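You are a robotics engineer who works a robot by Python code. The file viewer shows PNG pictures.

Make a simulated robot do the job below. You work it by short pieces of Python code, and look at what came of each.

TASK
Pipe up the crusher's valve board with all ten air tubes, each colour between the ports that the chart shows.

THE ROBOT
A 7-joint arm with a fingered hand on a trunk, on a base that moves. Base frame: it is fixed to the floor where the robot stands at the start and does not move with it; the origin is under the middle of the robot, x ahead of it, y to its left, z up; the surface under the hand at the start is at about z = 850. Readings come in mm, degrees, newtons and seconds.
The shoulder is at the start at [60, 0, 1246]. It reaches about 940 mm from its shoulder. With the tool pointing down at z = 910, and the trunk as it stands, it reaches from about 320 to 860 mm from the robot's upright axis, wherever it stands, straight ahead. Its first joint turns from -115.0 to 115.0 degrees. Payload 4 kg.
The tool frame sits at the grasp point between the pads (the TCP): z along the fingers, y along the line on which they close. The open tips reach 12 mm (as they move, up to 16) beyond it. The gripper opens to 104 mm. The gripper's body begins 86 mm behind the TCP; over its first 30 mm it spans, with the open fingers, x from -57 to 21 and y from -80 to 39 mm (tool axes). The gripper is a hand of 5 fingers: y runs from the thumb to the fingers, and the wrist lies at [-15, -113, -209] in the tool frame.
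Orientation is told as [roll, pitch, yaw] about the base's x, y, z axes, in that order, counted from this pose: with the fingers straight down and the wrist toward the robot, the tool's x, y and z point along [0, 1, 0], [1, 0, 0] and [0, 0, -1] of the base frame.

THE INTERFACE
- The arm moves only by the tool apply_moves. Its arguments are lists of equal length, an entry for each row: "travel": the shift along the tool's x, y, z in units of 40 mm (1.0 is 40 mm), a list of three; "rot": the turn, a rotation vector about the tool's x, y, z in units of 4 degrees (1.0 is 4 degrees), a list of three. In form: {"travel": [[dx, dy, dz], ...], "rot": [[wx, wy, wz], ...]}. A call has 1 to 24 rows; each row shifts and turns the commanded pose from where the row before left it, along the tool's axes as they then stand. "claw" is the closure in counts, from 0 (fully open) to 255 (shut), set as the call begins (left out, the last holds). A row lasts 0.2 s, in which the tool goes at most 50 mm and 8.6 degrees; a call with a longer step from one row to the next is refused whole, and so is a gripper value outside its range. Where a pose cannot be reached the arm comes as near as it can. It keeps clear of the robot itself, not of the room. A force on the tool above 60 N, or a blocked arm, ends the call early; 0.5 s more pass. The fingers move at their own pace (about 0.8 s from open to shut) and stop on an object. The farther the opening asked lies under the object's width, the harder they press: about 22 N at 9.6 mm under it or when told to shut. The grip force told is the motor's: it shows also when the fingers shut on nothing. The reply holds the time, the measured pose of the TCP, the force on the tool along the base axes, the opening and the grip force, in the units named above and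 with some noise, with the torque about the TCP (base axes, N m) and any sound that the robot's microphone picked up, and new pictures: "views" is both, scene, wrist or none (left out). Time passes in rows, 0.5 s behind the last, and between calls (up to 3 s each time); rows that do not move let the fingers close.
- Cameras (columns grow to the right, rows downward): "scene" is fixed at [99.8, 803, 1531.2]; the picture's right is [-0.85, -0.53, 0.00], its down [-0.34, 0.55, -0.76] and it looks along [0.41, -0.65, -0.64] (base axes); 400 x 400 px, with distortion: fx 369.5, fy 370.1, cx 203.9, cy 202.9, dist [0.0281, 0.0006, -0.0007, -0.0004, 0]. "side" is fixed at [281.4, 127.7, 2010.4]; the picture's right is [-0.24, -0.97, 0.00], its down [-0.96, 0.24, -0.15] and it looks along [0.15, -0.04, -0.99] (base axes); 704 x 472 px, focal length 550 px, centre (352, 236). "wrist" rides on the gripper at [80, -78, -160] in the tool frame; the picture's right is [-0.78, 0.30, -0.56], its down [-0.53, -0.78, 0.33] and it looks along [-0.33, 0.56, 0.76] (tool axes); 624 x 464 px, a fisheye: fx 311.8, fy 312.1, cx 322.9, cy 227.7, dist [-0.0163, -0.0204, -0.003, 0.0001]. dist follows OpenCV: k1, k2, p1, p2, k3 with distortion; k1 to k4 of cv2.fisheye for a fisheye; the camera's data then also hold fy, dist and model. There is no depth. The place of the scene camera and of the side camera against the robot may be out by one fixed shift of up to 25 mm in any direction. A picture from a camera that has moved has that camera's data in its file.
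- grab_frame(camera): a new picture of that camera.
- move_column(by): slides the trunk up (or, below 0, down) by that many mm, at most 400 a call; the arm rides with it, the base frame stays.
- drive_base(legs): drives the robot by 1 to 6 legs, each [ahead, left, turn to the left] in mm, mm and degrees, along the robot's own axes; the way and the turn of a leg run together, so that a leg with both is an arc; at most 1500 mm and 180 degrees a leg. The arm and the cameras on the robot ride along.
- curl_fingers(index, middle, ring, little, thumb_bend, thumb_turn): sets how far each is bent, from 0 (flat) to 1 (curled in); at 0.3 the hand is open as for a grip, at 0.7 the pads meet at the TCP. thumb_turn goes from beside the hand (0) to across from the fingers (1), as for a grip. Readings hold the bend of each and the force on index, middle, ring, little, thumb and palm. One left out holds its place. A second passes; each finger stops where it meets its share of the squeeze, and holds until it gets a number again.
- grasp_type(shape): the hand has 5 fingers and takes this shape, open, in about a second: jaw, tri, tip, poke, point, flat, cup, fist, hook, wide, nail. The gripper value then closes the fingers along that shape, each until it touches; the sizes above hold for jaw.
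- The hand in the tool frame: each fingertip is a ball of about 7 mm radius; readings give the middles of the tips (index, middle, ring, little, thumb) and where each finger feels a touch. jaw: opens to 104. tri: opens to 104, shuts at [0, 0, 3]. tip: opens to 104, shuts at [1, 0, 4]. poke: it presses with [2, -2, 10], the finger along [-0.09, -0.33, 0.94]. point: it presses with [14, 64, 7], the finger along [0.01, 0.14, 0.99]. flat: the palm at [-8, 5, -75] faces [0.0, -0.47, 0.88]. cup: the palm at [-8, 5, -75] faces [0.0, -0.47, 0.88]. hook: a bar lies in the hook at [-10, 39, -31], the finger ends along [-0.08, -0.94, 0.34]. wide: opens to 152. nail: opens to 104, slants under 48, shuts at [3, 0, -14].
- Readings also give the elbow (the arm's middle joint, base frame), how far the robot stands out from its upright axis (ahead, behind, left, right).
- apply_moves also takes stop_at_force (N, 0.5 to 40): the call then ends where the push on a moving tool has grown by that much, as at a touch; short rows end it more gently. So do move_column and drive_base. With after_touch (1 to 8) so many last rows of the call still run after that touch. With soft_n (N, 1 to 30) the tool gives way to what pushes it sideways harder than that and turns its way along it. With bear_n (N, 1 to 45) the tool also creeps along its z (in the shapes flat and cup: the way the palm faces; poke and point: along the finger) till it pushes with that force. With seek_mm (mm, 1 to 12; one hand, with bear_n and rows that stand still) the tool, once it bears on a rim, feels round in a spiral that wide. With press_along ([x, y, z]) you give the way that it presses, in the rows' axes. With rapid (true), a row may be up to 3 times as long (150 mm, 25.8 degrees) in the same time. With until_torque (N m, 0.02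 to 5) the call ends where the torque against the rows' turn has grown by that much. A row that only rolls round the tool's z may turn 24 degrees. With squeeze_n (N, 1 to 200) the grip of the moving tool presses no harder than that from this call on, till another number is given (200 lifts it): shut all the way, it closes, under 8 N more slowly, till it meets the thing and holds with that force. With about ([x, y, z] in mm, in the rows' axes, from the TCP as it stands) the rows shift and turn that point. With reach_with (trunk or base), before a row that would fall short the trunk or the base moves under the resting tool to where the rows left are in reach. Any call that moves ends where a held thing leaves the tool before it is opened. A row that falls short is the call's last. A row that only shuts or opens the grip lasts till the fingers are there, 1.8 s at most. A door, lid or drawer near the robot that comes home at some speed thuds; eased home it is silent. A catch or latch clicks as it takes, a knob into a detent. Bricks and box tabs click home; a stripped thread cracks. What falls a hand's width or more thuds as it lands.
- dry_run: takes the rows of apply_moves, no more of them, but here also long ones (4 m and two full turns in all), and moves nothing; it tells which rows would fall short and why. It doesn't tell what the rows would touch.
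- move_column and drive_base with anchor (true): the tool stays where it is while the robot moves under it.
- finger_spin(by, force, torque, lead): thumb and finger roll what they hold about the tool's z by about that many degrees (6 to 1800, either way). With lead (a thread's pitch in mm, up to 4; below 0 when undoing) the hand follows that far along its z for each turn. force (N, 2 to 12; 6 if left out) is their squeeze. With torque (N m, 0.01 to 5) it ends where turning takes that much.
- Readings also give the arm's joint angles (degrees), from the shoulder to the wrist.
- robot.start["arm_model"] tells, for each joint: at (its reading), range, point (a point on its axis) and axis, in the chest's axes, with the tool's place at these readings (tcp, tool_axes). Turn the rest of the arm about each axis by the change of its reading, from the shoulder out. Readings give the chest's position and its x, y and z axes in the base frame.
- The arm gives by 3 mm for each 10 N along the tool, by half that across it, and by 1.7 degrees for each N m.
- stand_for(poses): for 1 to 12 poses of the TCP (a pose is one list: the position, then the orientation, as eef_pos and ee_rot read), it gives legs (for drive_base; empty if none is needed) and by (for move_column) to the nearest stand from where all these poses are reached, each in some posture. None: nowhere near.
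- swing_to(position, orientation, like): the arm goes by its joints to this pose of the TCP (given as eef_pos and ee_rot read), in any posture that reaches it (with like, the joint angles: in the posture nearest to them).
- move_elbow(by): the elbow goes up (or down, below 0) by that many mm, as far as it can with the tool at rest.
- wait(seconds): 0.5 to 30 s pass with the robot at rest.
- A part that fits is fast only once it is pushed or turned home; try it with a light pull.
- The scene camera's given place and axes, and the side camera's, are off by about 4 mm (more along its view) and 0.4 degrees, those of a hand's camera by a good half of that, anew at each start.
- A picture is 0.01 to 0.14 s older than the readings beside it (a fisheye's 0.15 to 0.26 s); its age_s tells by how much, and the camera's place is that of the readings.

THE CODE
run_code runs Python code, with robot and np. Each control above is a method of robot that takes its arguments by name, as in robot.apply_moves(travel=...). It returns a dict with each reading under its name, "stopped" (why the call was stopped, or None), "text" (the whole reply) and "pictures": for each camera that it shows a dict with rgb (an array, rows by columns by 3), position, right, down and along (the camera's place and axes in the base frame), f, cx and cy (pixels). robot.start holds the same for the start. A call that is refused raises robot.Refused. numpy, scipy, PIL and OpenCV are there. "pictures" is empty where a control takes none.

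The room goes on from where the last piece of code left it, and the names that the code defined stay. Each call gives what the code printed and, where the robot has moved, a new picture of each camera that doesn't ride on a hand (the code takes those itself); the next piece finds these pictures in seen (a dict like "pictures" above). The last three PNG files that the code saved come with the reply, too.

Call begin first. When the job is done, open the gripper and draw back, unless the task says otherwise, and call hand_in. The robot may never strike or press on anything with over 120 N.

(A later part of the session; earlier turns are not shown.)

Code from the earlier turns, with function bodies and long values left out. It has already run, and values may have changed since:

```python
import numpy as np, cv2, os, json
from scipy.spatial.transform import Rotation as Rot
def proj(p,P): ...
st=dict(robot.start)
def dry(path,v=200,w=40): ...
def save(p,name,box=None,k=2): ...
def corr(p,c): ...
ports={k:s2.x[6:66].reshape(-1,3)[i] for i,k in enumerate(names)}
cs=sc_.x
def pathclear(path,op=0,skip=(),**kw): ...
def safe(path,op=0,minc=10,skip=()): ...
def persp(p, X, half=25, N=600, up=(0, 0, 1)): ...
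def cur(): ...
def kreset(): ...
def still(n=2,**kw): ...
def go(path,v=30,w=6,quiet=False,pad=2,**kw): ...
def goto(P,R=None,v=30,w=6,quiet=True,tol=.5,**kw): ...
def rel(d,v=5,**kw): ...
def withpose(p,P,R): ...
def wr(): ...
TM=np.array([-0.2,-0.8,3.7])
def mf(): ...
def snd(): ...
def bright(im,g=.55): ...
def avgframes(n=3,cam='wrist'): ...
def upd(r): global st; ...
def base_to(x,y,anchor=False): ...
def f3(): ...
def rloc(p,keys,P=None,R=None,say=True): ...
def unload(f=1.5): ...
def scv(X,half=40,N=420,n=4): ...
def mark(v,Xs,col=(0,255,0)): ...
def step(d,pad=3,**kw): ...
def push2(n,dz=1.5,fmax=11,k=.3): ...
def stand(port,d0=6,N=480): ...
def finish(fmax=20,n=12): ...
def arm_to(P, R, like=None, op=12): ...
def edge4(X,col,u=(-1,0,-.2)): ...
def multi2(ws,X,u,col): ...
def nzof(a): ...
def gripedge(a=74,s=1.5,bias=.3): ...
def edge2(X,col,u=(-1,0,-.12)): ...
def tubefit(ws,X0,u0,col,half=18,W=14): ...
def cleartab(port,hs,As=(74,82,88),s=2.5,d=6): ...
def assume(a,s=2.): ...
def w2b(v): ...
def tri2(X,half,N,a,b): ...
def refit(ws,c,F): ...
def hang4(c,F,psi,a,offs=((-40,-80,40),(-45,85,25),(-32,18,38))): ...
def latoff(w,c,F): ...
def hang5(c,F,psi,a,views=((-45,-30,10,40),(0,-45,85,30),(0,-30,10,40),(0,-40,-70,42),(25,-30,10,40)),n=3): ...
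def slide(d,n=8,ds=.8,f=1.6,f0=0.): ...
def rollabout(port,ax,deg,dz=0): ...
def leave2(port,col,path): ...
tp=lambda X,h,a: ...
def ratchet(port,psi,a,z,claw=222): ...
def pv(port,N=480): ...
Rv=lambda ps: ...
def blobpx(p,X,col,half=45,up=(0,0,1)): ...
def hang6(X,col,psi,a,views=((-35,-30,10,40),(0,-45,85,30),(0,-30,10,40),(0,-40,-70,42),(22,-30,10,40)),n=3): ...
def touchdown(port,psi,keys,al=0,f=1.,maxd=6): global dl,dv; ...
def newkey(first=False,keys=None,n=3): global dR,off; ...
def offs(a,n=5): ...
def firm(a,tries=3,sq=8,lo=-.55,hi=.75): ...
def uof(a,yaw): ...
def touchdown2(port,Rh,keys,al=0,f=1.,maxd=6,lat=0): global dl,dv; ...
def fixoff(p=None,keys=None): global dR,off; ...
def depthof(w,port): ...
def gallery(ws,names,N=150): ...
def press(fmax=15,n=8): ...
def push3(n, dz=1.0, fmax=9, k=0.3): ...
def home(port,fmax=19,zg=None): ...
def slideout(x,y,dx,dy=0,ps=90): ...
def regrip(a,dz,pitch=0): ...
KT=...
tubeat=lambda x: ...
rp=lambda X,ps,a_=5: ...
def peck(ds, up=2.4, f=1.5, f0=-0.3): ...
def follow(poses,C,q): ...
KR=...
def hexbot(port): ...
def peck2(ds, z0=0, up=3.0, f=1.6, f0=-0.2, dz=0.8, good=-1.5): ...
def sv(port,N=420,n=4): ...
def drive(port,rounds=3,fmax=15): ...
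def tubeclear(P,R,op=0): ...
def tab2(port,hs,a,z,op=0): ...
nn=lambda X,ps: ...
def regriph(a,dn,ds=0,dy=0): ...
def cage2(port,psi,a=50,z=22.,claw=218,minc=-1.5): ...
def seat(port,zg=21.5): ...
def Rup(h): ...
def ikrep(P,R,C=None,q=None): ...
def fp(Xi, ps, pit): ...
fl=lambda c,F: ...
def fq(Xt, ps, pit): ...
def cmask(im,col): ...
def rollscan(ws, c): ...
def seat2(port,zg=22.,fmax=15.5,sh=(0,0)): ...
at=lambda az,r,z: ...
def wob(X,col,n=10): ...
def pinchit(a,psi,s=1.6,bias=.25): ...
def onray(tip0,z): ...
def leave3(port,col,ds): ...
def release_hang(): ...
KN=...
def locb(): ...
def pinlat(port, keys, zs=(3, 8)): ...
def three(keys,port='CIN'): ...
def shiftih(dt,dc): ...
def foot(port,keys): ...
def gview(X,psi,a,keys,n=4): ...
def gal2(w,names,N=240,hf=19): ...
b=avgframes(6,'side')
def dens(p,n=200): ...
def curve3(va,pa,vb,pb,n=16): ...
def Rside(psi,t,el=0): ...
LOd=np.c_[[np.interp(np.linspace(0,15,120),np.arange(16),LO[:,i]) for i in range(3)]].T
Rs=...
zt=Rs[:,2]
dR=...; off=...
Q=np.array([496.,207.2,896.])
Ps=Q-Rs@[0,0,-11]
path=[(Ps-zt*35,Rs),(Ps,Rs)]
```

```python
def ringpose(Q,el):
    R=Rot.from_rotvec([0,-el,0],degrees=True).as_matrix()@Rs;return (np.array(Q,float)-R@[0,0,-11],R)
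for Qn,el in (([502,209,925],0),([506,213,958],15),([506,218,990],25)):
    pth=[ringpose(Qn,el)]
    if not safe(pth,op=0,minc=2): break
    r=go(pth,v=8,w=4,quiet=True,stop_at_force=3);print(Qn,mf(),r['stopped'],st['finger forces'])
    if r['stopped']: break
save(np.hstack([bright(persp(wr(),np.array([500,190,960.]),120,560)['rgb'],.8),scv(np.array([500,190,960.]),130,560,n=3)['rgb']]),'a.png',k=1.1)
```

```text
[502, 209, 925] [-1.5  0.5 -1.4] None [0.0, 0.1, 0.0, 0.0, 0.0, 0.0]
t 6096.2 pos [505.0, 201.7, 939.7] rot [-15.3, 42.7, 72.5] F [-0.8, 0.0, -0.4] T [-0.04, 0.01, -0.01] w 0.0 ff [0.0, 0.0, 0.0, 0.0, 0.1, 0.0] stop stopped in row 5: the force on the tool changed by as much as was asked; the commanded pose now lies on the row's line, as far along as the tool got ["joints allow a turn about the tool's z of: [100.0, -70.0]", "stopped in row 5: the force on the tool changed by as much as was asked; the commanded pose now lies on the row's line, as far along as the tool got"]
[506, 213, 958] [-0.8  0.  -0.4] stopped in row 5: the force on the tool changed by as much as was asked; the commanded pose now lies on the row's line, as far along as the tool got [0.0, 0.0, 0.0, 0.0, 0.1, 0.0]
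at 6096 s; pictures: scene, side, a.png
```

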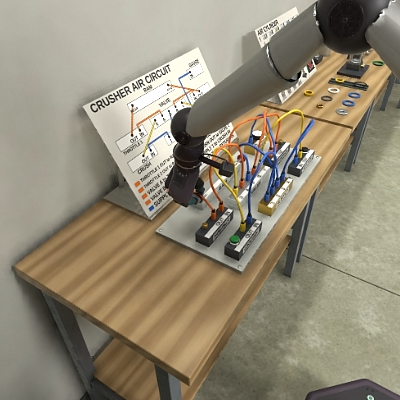

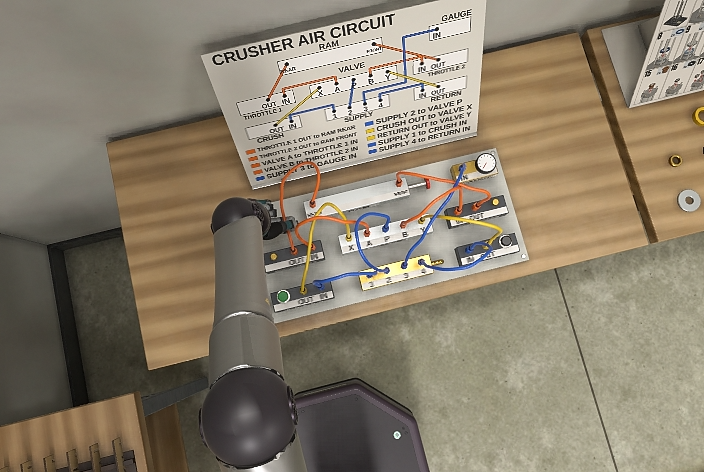

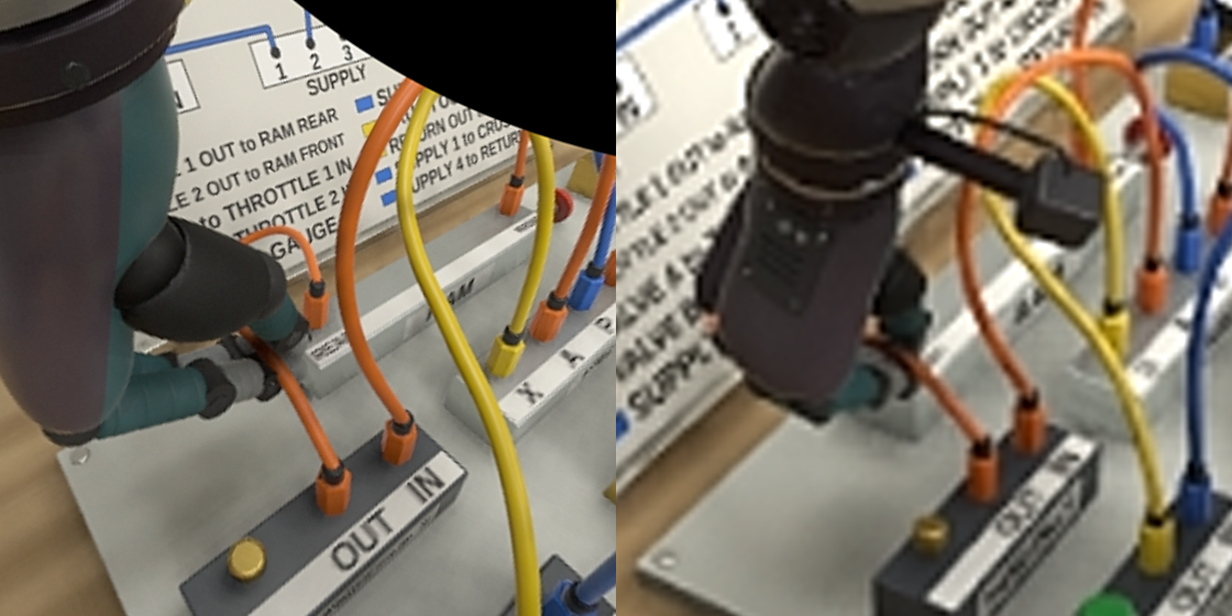

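```python
for Qn,el in (([500,214,962],20),([494,220,985],30),([492,225,1010],35)):
    pth=[ringpose(Qn,el)]
    if not safe(pth,op=0,minc=2): break
    r=go(pth,v=6,w=4,quiet=True,stop_at_force=3.5);print(Qn,mf(),st['finger forces'],snd())
    if r['stopped']: break
save(np.hstack([bright(persp(wr(),np.array([500,190,980.]),120,560)['rgb'],.8),scv(np.array([500,190,980.]),130,560,n=3)['rgb']]),'a.png',k=1.1)
```

```text
t 6098.0 pos [501.2, 208.4, 954.5] rot [-26.5, 38.9, 65.0] F [-1.0, 0.2, -4.1] T [-0.04, -0.08, -0.01] w 0.0 ff [0.0, 0.0, 0.0, 0.0, 0.0, 0.0] stop stopped in row 5: the force on the tool changed by as much as was asked; the commanded pose now lies on the row's line, as far along as the tool got ['mean force: [-1.79, -0.49, -3.84]', "joints allow a turn about the tool's z of: [90.0, -130.0]", "stopped in row 5: the force on the tool changed by as much as was asked; the commanded pose now lies on the row's line, as far along as the tool got"]
[500, 214, 962] [-1.8 -0.5 -3.8] [0.0, 0.0, 0.0, 0.0, 0.0, 0.0] []
at 6098 s; pictures: scene, side, a.png
```

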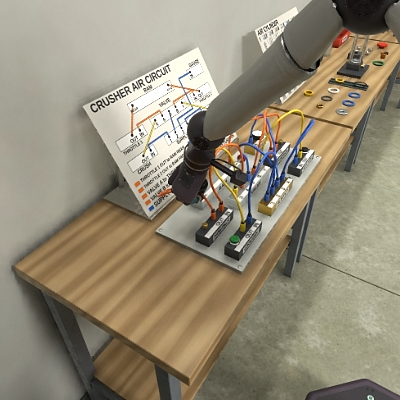

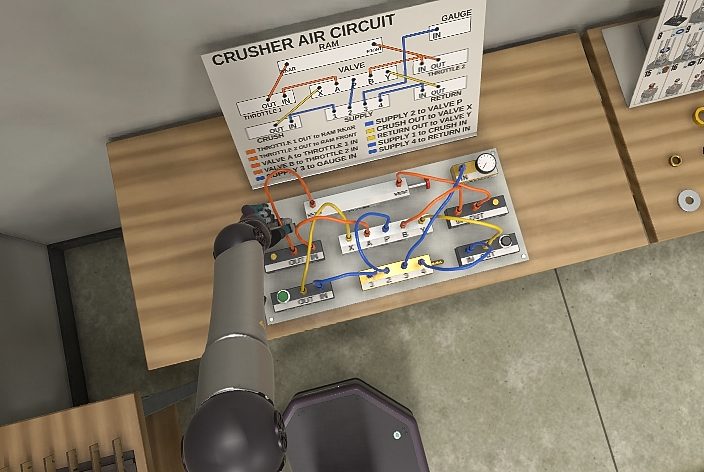

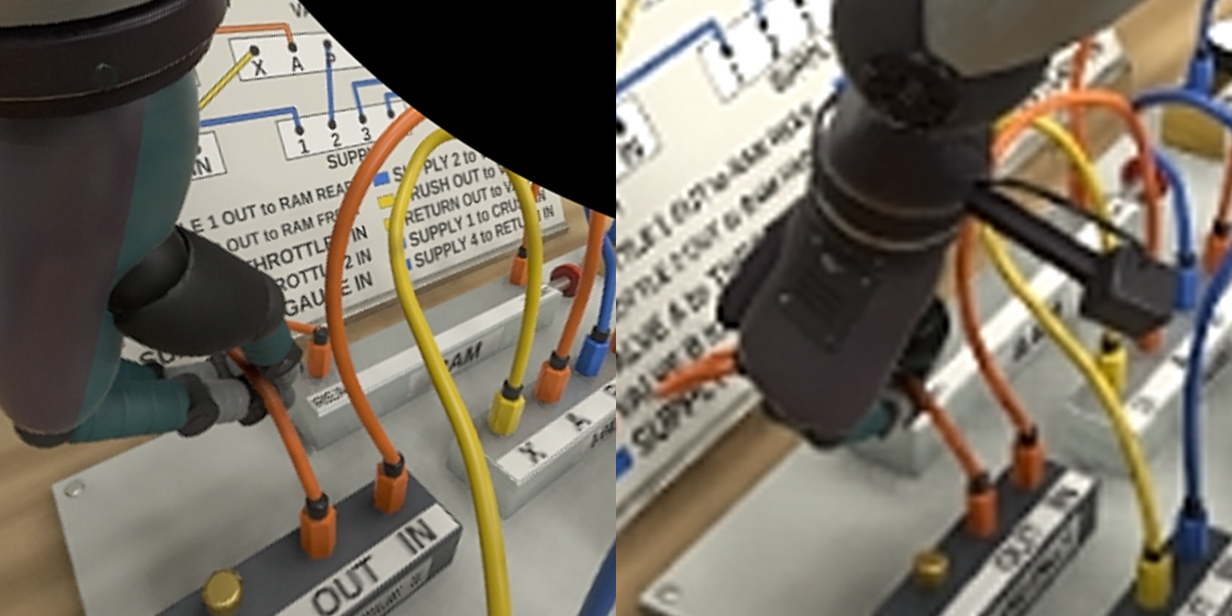

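```python
go([ringpose([496,214,960],22)],v=4,quiet=True);still(3,claw=246);print(mf())
for Qn,el in (([487,220,968],38),([478,224,974],52)):
    pth=[ringpose(Qn,el)]
    if not safe(pth,op=0,minc=0): break
    r=go(pth,v=6,w=4,quiet=True,stop_at_force=3);print(Qn,mf(),st['finger forces'],snd())
    if r['stopped']: break
save(np.hstack([bright(persp(wr(),np.array([500,190,980.]),120,560)['rgb'],.8),scv(np.array([500,190,980.]),130,560,n=3)['rgb']]),'a.png',k=1.1)
```

```text
[ 0.7  0.2 -0.7]
[487, 220, 968] [ 0.1 -0.3 -1.6] [0.1, 0.0, 0.0, 0.0, 0.0, 0.0] []
[478, 224, 974] [ 0.3 -0.4 -1. ] [0.1, 0.0, 0.0, 0.0, 0.0, 0.0] []
at 6103 s; pictures: scene, side, a.png
```

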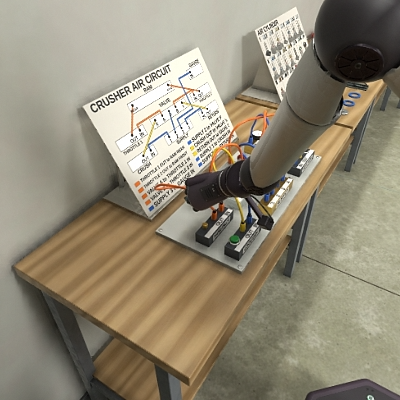

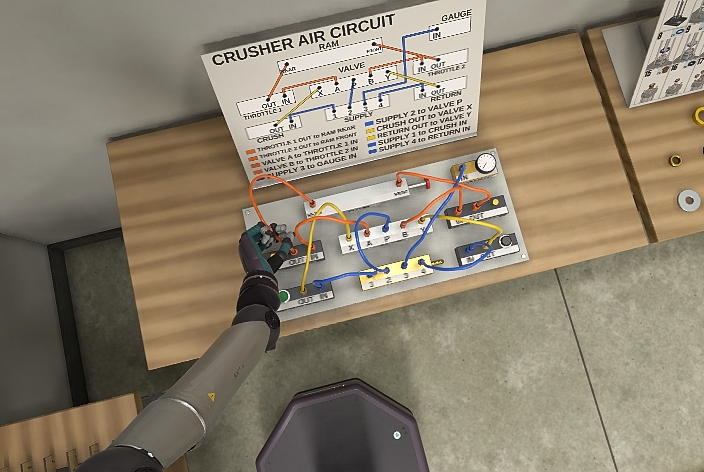

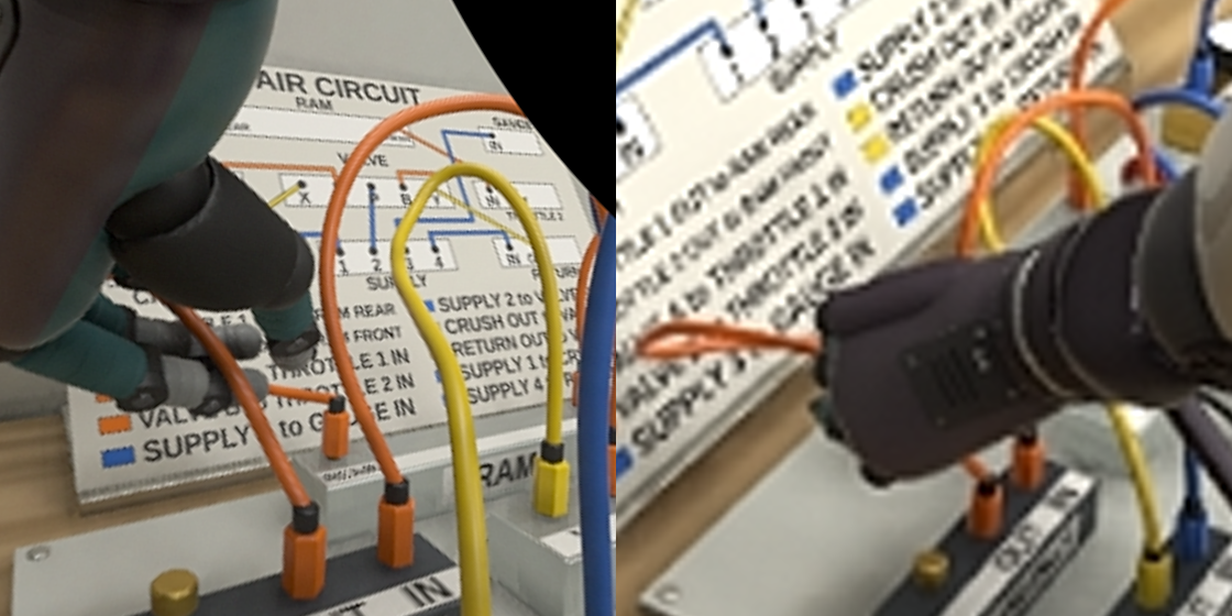

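```python
for Qn,el in (([484,226,995],48),([492,226,1018],38),([500,222,1040],25)):
    pth=[ringpose(Qn,el)]
    if not safe(pth,op=0,minc=0): break
    r=go(pth,v=6,w=4,quiet=True,stop_at_force=3);print(Qn,mf(),st['finger forces'],snd())
    if r['stopped']: break
save(np.hstack([bright(persp(wr(),np.array([500,190,980.]),120,560)['rgb'],.8),scv(np.array([500,190,980.]),130,560,n=3)['rgb']]),'a.png',k=1.1)
```

```text
[484, 226, 995] [-0.1  0.3 -0.8] [0.0, 0.0, 0.0, 0.0, 0.0, 0.1] []
[492, 226, 1018] [ 0.1 -0.1 -0.5] [0.0, 0.0, 0.1, 0.0, 0.0, 0.1] []
[500, 222, 1040] [-0.6  0.1 -0.6] [0.0, 0.0, 0.0, 0.1, 0.0, 0.0] []
at 6109 s; pictures: scene, side, a.png
```

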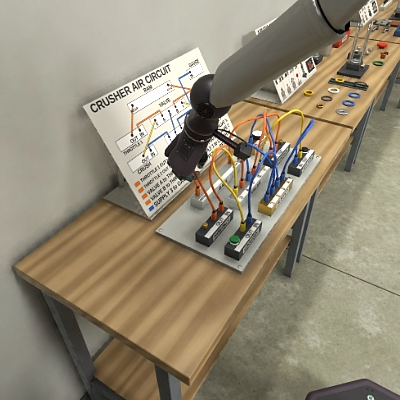

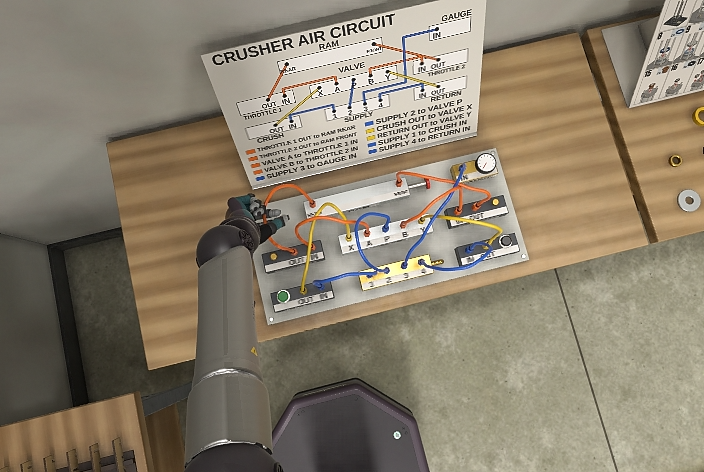

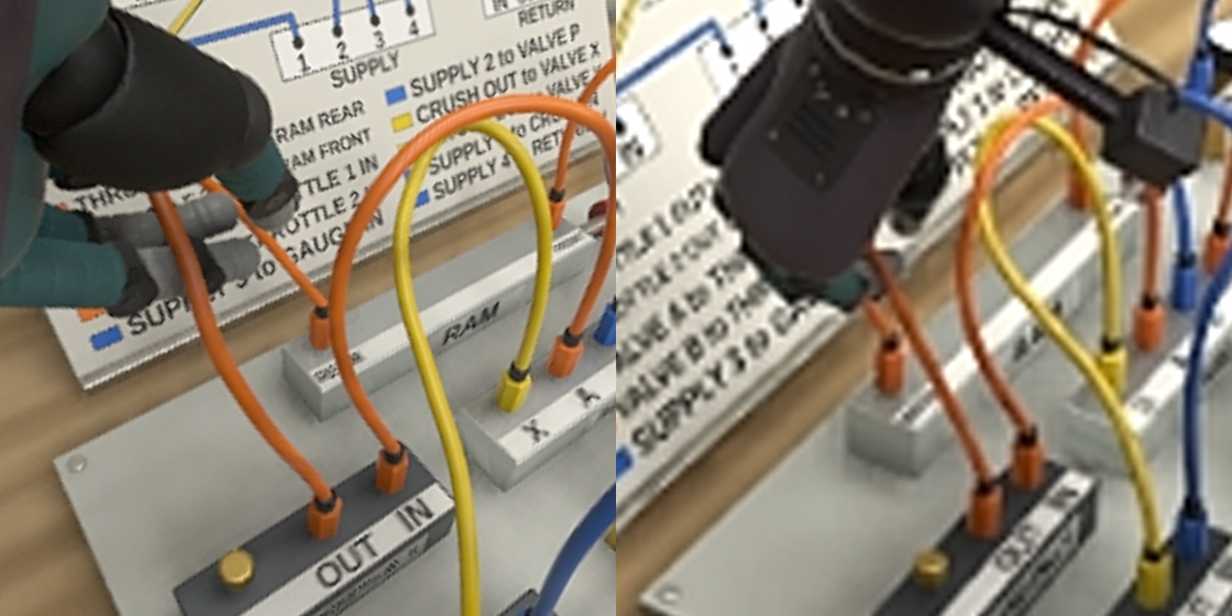

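```python
for Qn,el in (([505,208,1055],15),([505,190,1064],8),([503,175,1066],5)):
    pth=[ringpose(Qn,el)]
    if not safe(pth,op=0,minc=0): break
    r=go(pth,v=6,w=4,quiet=True,stop_at_force=3);print(Qn,mf(),st['finger forces'],snd())
    if r['stopped']: break
save(np.hstack([bright(persp(wr(),np.array([500,190,990.]),120,560)['rgb'],.8),scv(np.array([500,190,990.]),130,560,n=3)['rgb']]),'a.png',k=1.1)
```

```text
[505, 208, 1055] [ 0.1 -0.2 -0.3] [0.0, 0.0, 0.0, 0.1, 0.1, 0.1] []
[505, 190, 1064] [-0.1 -0.1  0.3] [0.1, 0.0, 0.1, 0.1, 0.0, 0.0] []
[503, 175, 1066] [-0.   0.1 -0.3] [0.0, 0.1, 0.1, 0.0, 0.0, 0.1] []
at 6114 s; pictures: scene, side, a.png
```

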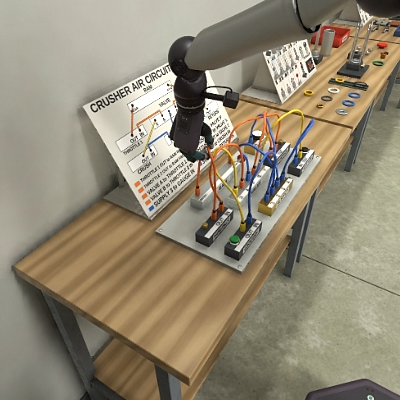

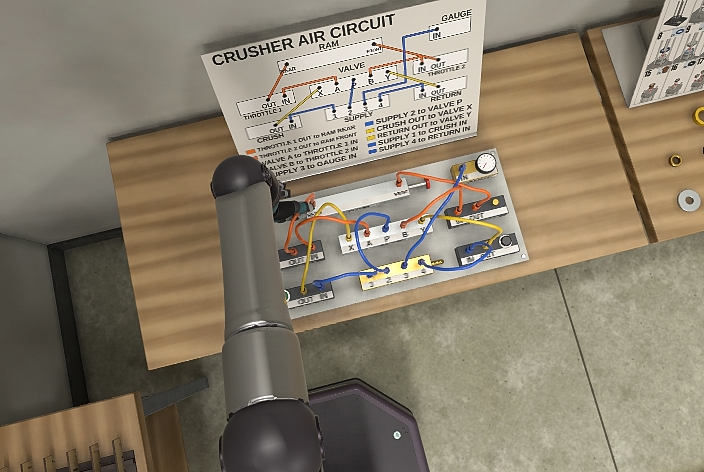

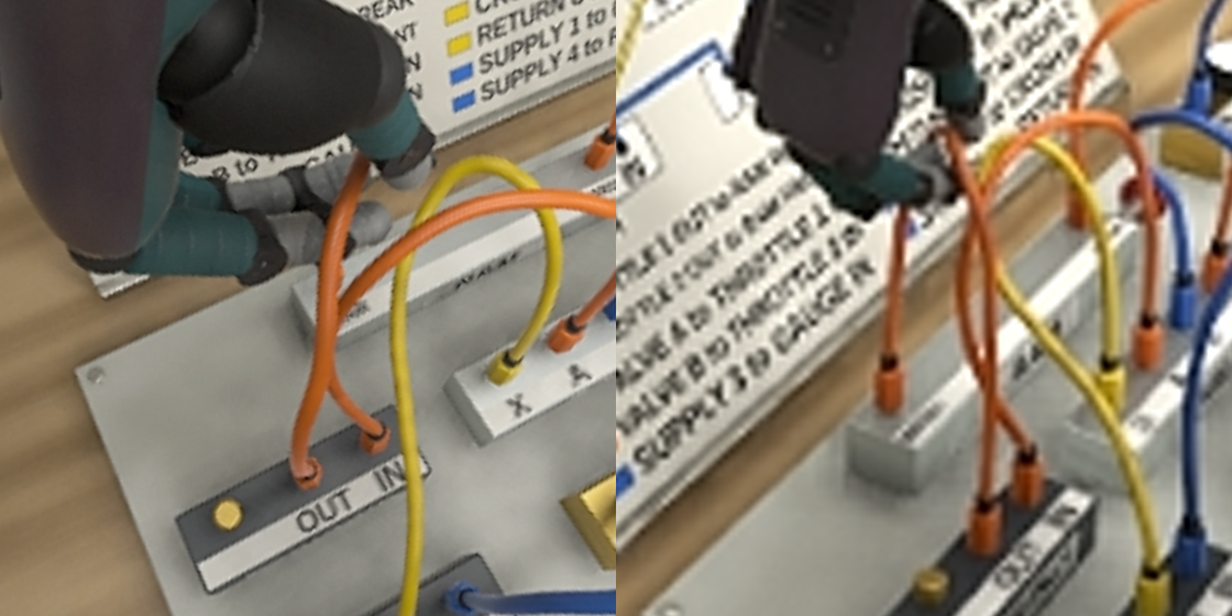

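```python
go([ringpose([503,172,1058],5)],v=4,quiet=True)
still(4,claw=225);still(5,claw=190)
p_,R_=cur();go([(p_+[0,20,0],R_),(p_+[-5,55,12],R_),(p_+[-20,130,50],R_)],v=7,quiet=True,stop_at_force=3);print(mf())
upd(robot.wait(seconds=4));kreset()
save(np.hstack([bright(persp(wr(),np.array([500,190,990.]),120,560)['rgb'],.8),scv(np.array([500,190,990.]),130,560,n=3)['rgb']]),'a.png',k=1.1)
```

```text
[-0.1  0.1  0.5]
at 6128 s; pictures: scene, side, a.png
```

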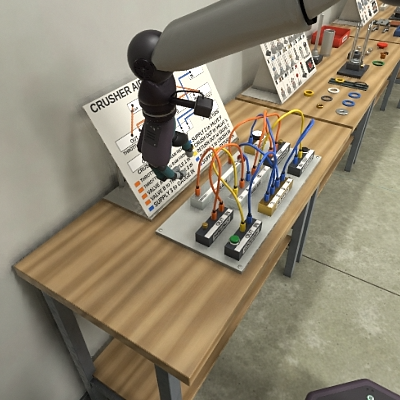

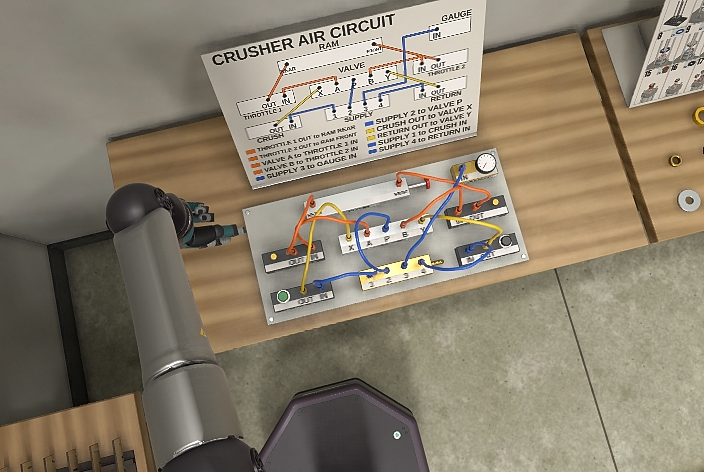

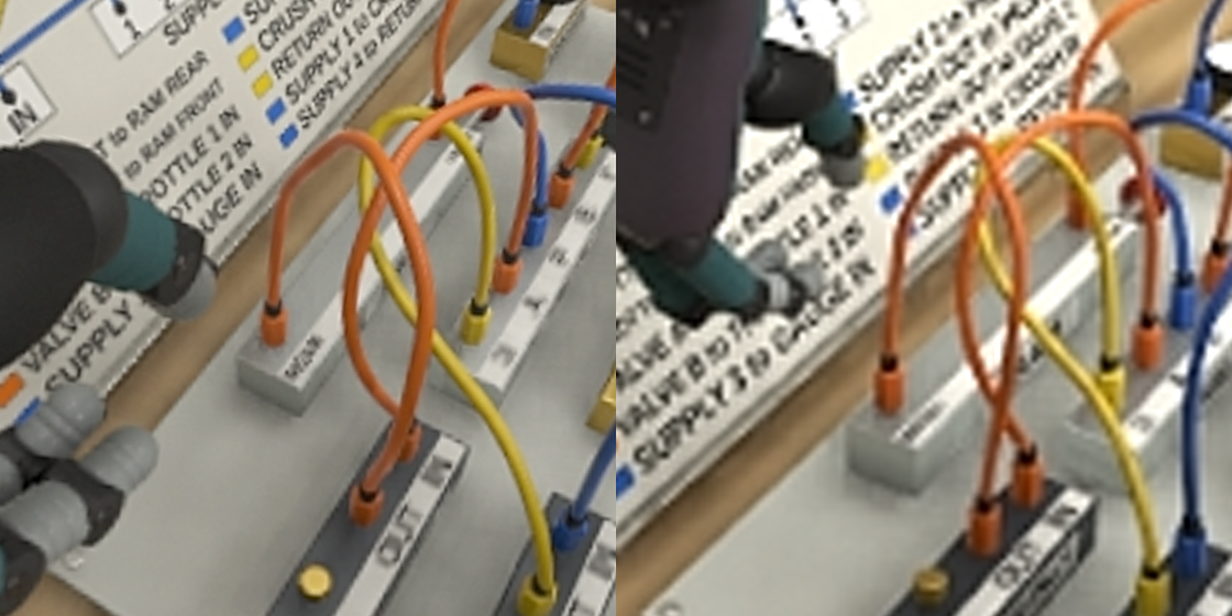

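```python
goto(cur()[0]+[0,50,0],cur()[1],v=20)
P,R=tp(np.array([520,330,1040.]),92,46);print(ikrep(P,R,q=[10,70,0,80,50,-30,-90]),dry([(P,R)])[:80],pathclear([(P,R)],op=14))
if safe([(P,R)],op=14,minc=20):
    goto(P,R,v=25,w=7);print(np.round(st['joint angles']))
    still(3,claw=205)
    w6=gview(ports['REAR']+[-5,75,45],2,60,KR+KT)
    if w6: save(gal2(w6,['REAR','T1OUT','T1IN','X','A','COUT']),'a.png',k=1)
```

```text
(56, [-11, 55, 17, 82, 89, -59, -115], [195, 324, 1440]) every row is in reach
fingertips at the last pose, as now bent (base frame): [[5 (147.1, 'thumb', 'k1', [521.0, 333.0, 1042.0])
[-50.  64. -46.  82. -29.  28.  39.]
rloc [-0.  -1.7  0.7] [-0.01, -0.2, -0.03] n 605 near 15 med px 0.16
cam [451.6 410.1 949. ]
at 6139 s; pictures: scene, side, a.png
```

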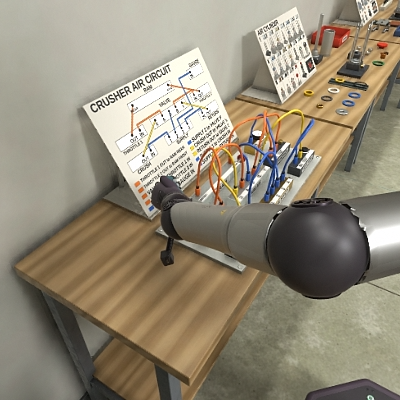

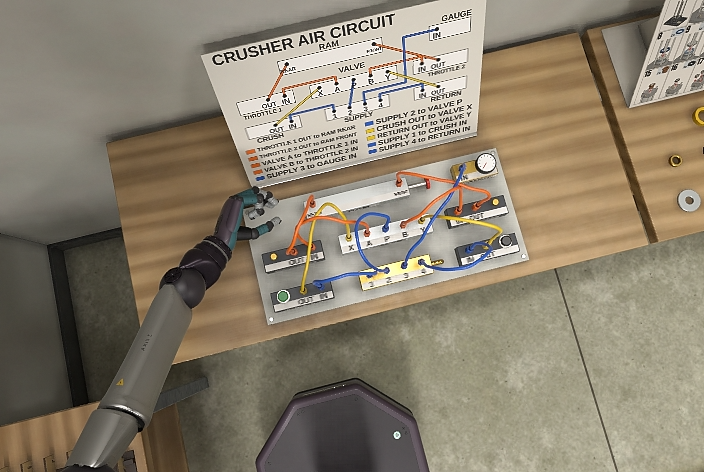

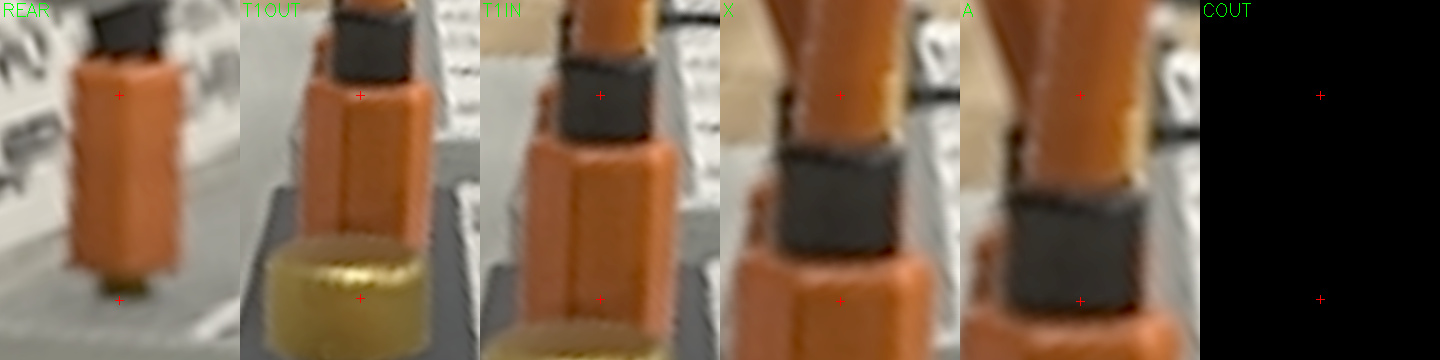

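```python
KEYSET=KR;X=ports['REAR'];print(st['elbow'])
P,R=tp(X+[0,35,28],92,46)
if safe([(P,R)],op=12,minc=4):
    goto(P,R,v=12);fixoff()
    P,R=tp(X+[0,0,21]-off,92,46);R=dR.T@R
    if safe([(P,R)],op=12,minc=2,skip=('REAR',)):
        goto(P,R,v=6,stop_at_force=3);print(mf());still(3,claw=216,squeeze_n=14)
        im=stand('REAR',d0=8);save(im,'a.png',k=1);f3()
```

```text
[151.0, 519.4, 1248.0]
rloc [-0.2 -0.7  0.1] [-0.32, -0.44, -0.0] n 584 near 49 med px 0.11
[-0.2 -0.1 -0.1]
rloc [-0.4 -1.2  1.2] [0.05, -0.12, -0.05] n 749 near 44 med px 0.12
REAR depth 7.4 lean [-1.   0.3] e 0.31 grip z 22.3 axis-grip [0.3 0.2 0. ]
bend [0.63, 0.63, 0.64] ff [0.0, 0.0, 0.0] tips [[9.3, 15.2, 3.5], [-8.6, 14.5, 4.1], [0.2, -15.9, 3.0]] [] F [-0.1, -0.7, -0.3]
at 6144 s; pictures: scene, side, a.png
```

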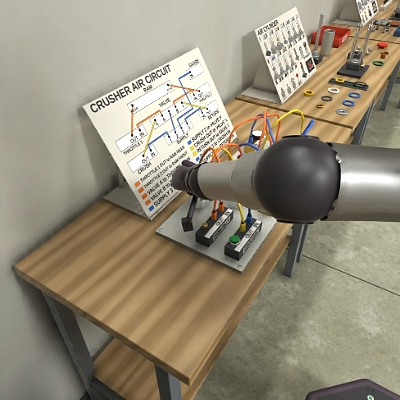

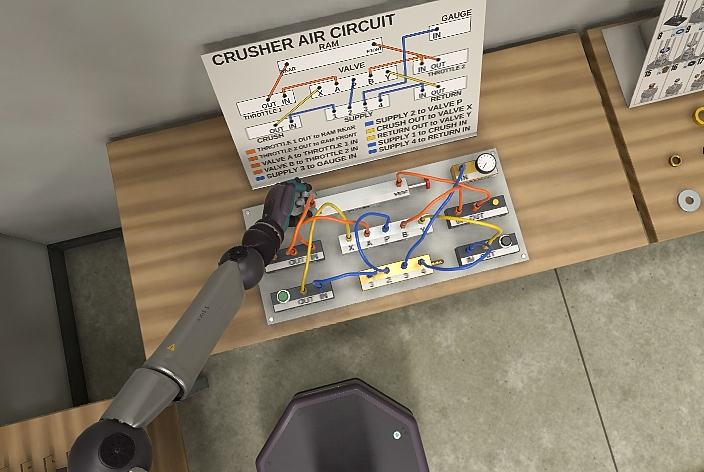

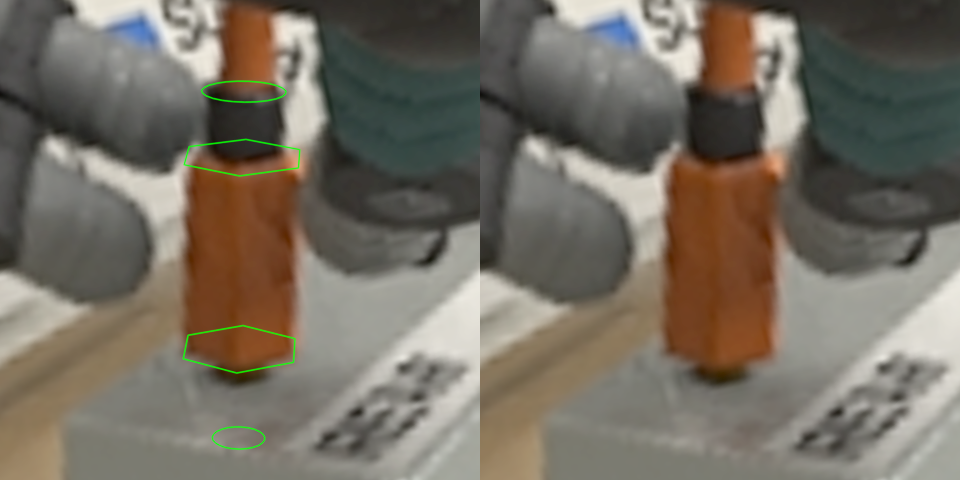

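```python
ok=seat2('REAR',21.,fmax=15.5,sh=(0,0));print(ok);f3()
```

```text
bend [0.67, 0.67, 0.66] ff [2.0, 1.9, 2.5] tips [[8.1, 9.1, 3.7], [-7.6, 11.1, 4.1], [0.6, -11.8, 3.4]] ['touch: [[6.2, 6.6, 6.7], [-6.7, 5.3, 3.6], -, -, [-1.1, -5.1, 4.4]]'] F [0.9, 1.3, 0.2]
bend [0.69, 0.68, 0.68] ff [7.1, 8.5, 13.7] tips [[9.7, 7.6, 3.6], [-9.9, 8.9, 4.1], [0.9, -10.2, 2.1]] ['touch: [[6.6, 4.5, 6.1], [-7.5, 6.2, 4.6], -, -, [0.3, -5.6, 2.8]]'] F [0.7, 1.2, 1.3]
rloc [-0.7 -0.1  1. ] [0.06, -0.21, -0.02] n 733 near 47 med px 0.12
REAR depth 7.2 lean [0.5 0.2] e 0.33 grip z 20.8 axis-grip [ 0.5 -0.9  0. ]
1.3 [1.7 0.5 3.7] [7.6, 11.7, 14.3]  | 2.6 [1.6 0.2 5.5] [7.4, 12.4, 14.7]  | 3.9 [1.3 0.4 7.8] [7.4, 12.8, 15.1]  | 5.2 [1.6 0.7 8.8] [6.9, 12.7, 15.2]  | 6.5 [1.1 0.8 8.8] [7.0, 12.4, 14.8]  | 7.8 [1.8 0.8 8.9] [7.5, 12.5, 14.7]  | 9.1 [ 0.4  1.8 10.5] [8.6, 12.3, 17.5]  | 10.4 [ 0.2  2.3 12.5] [8.0, 12.2, 17.8]  | 11.7 [-1.1  2.7 14.5] [8.7, 9.9, 18.0]  | 13.0 [-1.1  2.8 14.8] [10.4, 9.3, 17.4]  | 14.3 [-1.9  4.  16. ] [9.1, 9.4, 17.9]  | 
rloc [-1.6 -0.9  2.8] [-0.88, -1.45, 0.4] n 29 near 3 med px 0.45
REAR depth 10.9 lean [-8.9  0.8] e 0.55 grip z 8.4 axis-grip [-0.3 -0.3  0. ]
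False
bend [0.7, 0.68, 0.67] ff [9.1, 9.4, 17.9] tips [[7.8, 6.1, 3.2], [-8.4, 9.5, 3.8], [-1.5, -10.9, 1.8]] ['touch: [[5.7, 3.5, 6.1], [-8.9, 4.6, 3.6], -, -, [-2.4, -5.9, 2.8]]'] F [-1.7, 3.6, 15.0]
at 6159 s; pictures: scene, side, a.png
```

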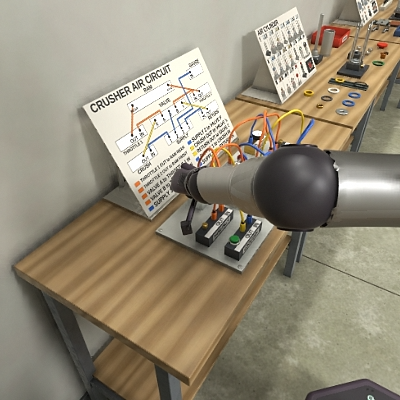

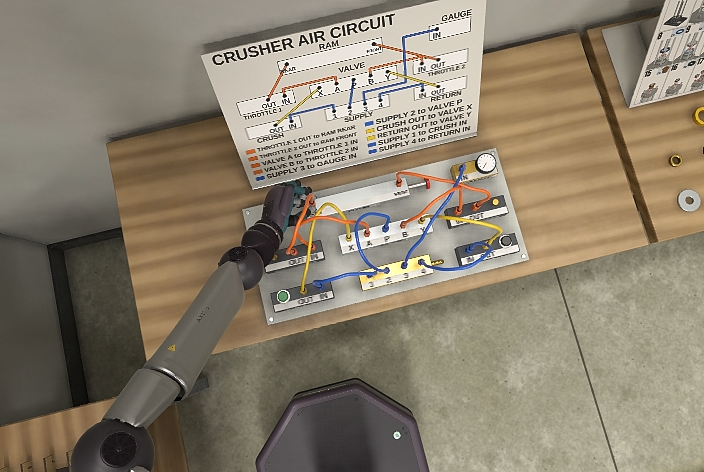

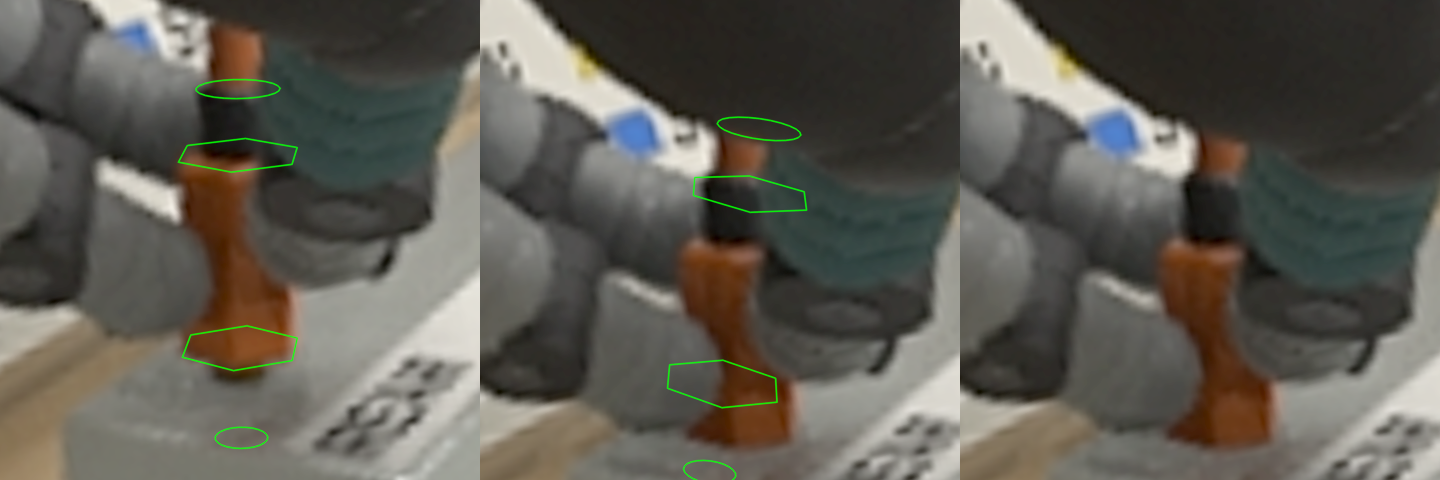

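```python
off=np.array([-.7,-.3,1.]);dR=np.eye(3)
unload(1.0);print(snd());still(3,claw=222);still(3,claw=214)
rel([0,0,4],v=3,quiet=True);still(5)
im=stand('REAR',d0=10);save(im,'a.png',k=1);f3()
```

```text
unloaded [-1.7  2.   1. ]
[]
rloc [-0.8 -0.8 -0.3] [0.06, -0.17, -0.04] n 728 near 43 med px 0.12
REAR depth 11.5 lean [ 1.7 -4.3] e 0.26 grip z 21.1 axis-grip [ 0.4 -2.7  0. ]
bend [0.63, 0.63, 0.63] ff [0.0, 0.0, 0.1] tips [[8.4, 16.4, 4.3], [-8.0, 14.2, 3.6], [0.6, -16.6, 3.2]] [] F [-0.2, -0.5, 0.1]
at 6167 s; pictures: scene, side, a.png
```

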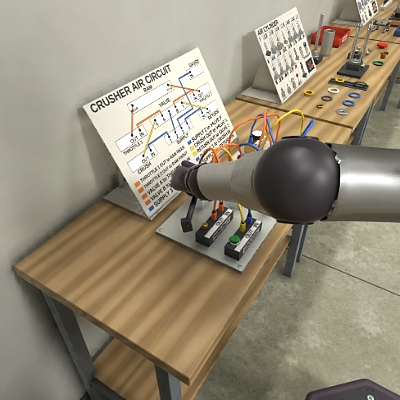

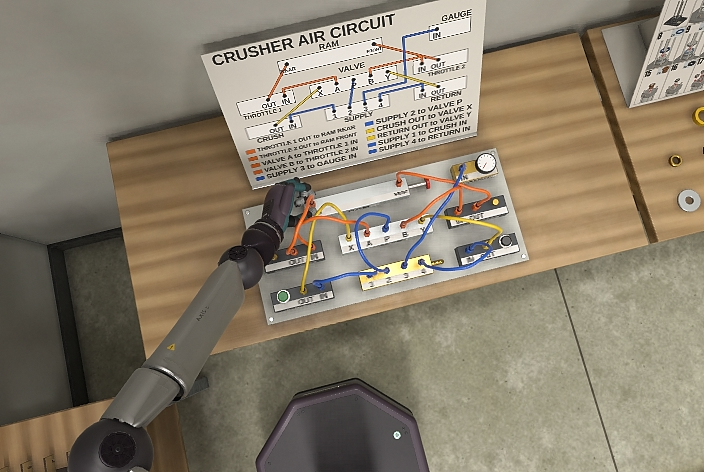

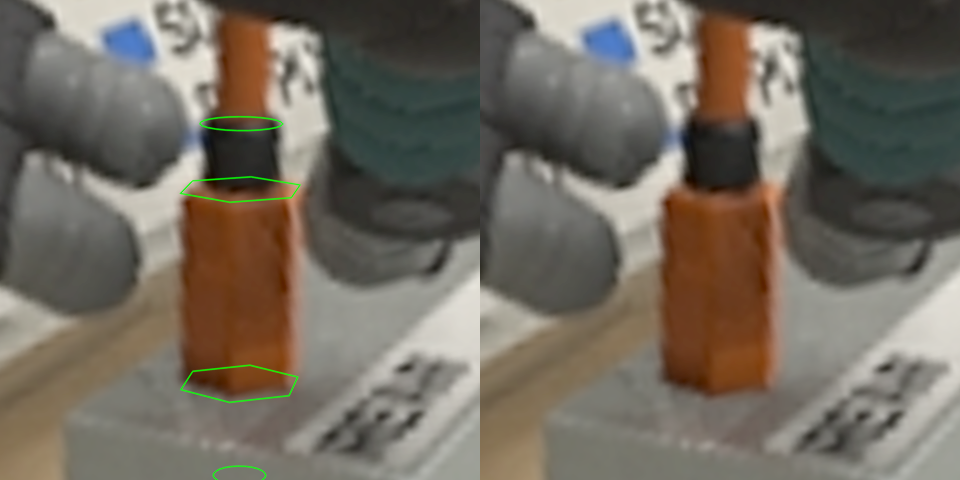

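```python
def hextop(port,w=None):
    # height of the hex's upper edge over the port, from the colour step on the plug's axis
    X=ports[port];w=w or fixoff(avgframes(2));v=persp(w,X+[0,0,16],26,520);im=v['rgb'].astype(float);q=proj(v,X+[0,0,24])[0];x=int(q[0])
    s=(im.max(2)-im.min(2))[:,x-32:x-12].mean(1);zs=np.arange(19,30,.05);ys=proj(v,X+zs[:,None]*[0,0,1])[:,1];ss=np.interp(ys,np.arange(520),s);th=(np.median(ss[:30])+ss.min())/2
    return round(float(zs[np.argmax(ss<th)]),2)
g=cur()[0]+off+dR@cur()[1]@TM-X;step(np.r_[-g[:2],17.5-g[2]],pad=2)
still(7,claw=255,squeeze_n=3);still(3,squeeze_n=10);still(2,squeeze_n=16);f3()
ims=[];print(mf(),hextop('REAR'))
for i in range(7):
    step([0,0,1.2]);F_=mf();w=fixoff(avgframes(2));print(i,F_,snd(),hextop('REAR',w));ims.append(bright(persp(w,X+[0,0,16],24,300)['rgb'][:,60:240],.7))
    if F_[2]<-6: break
save(np.hstack(ims),'a.png',k=1.1)
```

```text
bend [0.68, 0.7, 0.67] ff [7.7, 6.4, 13.8] tips [[10.5, 7.6, 3.8], [-10.0, 6.0, 3.0], [0.6, -12.8, 3.1]] ['touch: [[6.9, 4.5, 5.3], [-5.3, 4.0, 3.2], -, -, [-0.9, -7.1, 4.4]]'] F [-1.4, 1.4, 1.5]
rloc [-0.5 -1.1  0.8] [0.1, -0.19, -0.03] n 726 near 43 med px 0.12
[-0.2  1.1  1.1] 21.7
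rloc [-0.7 -1.1 -0. ] [0.13, -0.2, -0.03] n 725 near 45 med px 0.12
0 [0.8 0.9 0.6] [] 21.2
rloc [-0.8 -1.3 -0.8] [0.18, -0.18, 0.0] n 728 near 45 med px 0.12
1 [-0.1  2.1 -3.4] [] 21.25
rloc [-1.2 -1.3 -1.8] [0.29, -0.09, 0.05] n 730 near 46 med px 0.12
2 [ 0.   2.9 -5.8] [] 21.45
rloc [-1.5 -1.6 -2.6] [0.34, -0.06, 0.04] n 731 near 45 med px 0.12
3 [-0.1  3.  -8. ] [] 21.8
at 6175 s; pictures: scene, side, a.png
```

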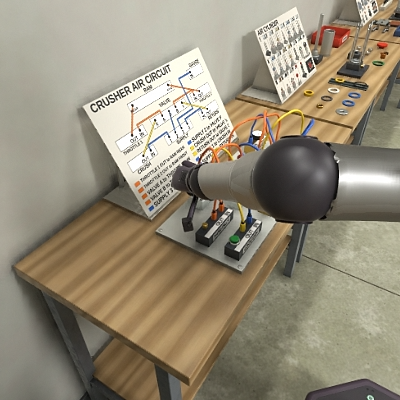

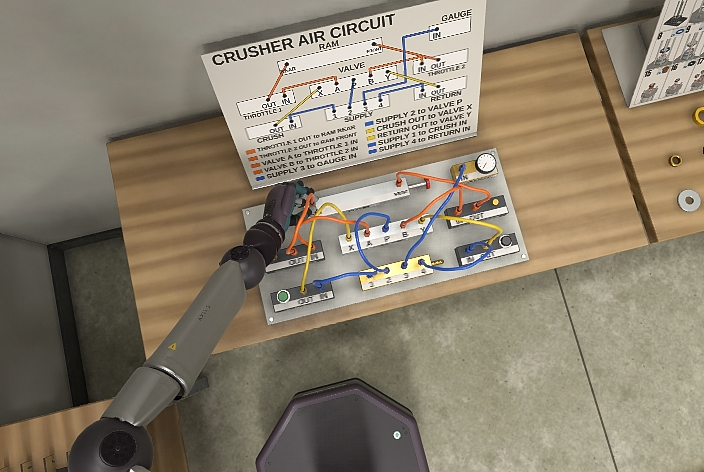

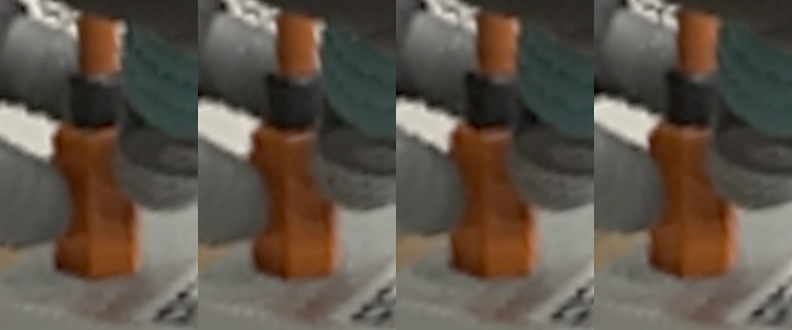

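```python
step([0,0,-3.]);push2(8,1.3,12,k=0.);print(hextop('REAR'));off=np.array([-.7,-.8,.5]);dR=np.eye(3)
unload(1.0);still(3,claw=222);still(3,claw=205)
p_,R_=cur();path=[(p_+d,R_) for d in (np.array([0,14,8.]),np.array([0,45,22.]),np.array([-5,100,50.]))]
if safe(path,op=12,minc=0,skip=('REAR',)): go(path,v=9,quiet=True,stop_at_force=4)
w6=gview(ports['REAR']+[20,110,32],-15,66,KR+KT)
if w6: save(gal2(w6,['REAR','T1OUT','T1IN','X','A','P']),'a.png',k=1);save(bright(persp(w6,np.array([470,100,960.]),130,700)['rgb'],.85),'b.png',k=1)
```

```text
1.3 [-1.1  1.6  2.1] [10.5, 9.5, 15.2]  | 2.6 [-0.8  2.4  4.8] [11.0, 10.3, 16.0]  | 3.9 [-1.1  2.2  7.3] [11.3, 11.2, 16.7]  | 5.2 [-0.3  1.7  8.9] [11.1, 12.4, 16.8]  | 6.5 [-1.6  2.6 10.8] [11.3, 13.1, 18.1]  | 7.8 [-1.5  2.2 13.3] [11.3, 14.4, 18.2]  | 
rloc: few 6
19.0
unloaded [ 1.1  2.4 -0.4]
rloc [-1.  -1.9  1.3] [-0.35, 0.17, -0.27] n 92 near 0 med px 0.35
cam [533.2 461.6 915.8]
at 6196 s; pictures: scene, side, a.png, b.png
```

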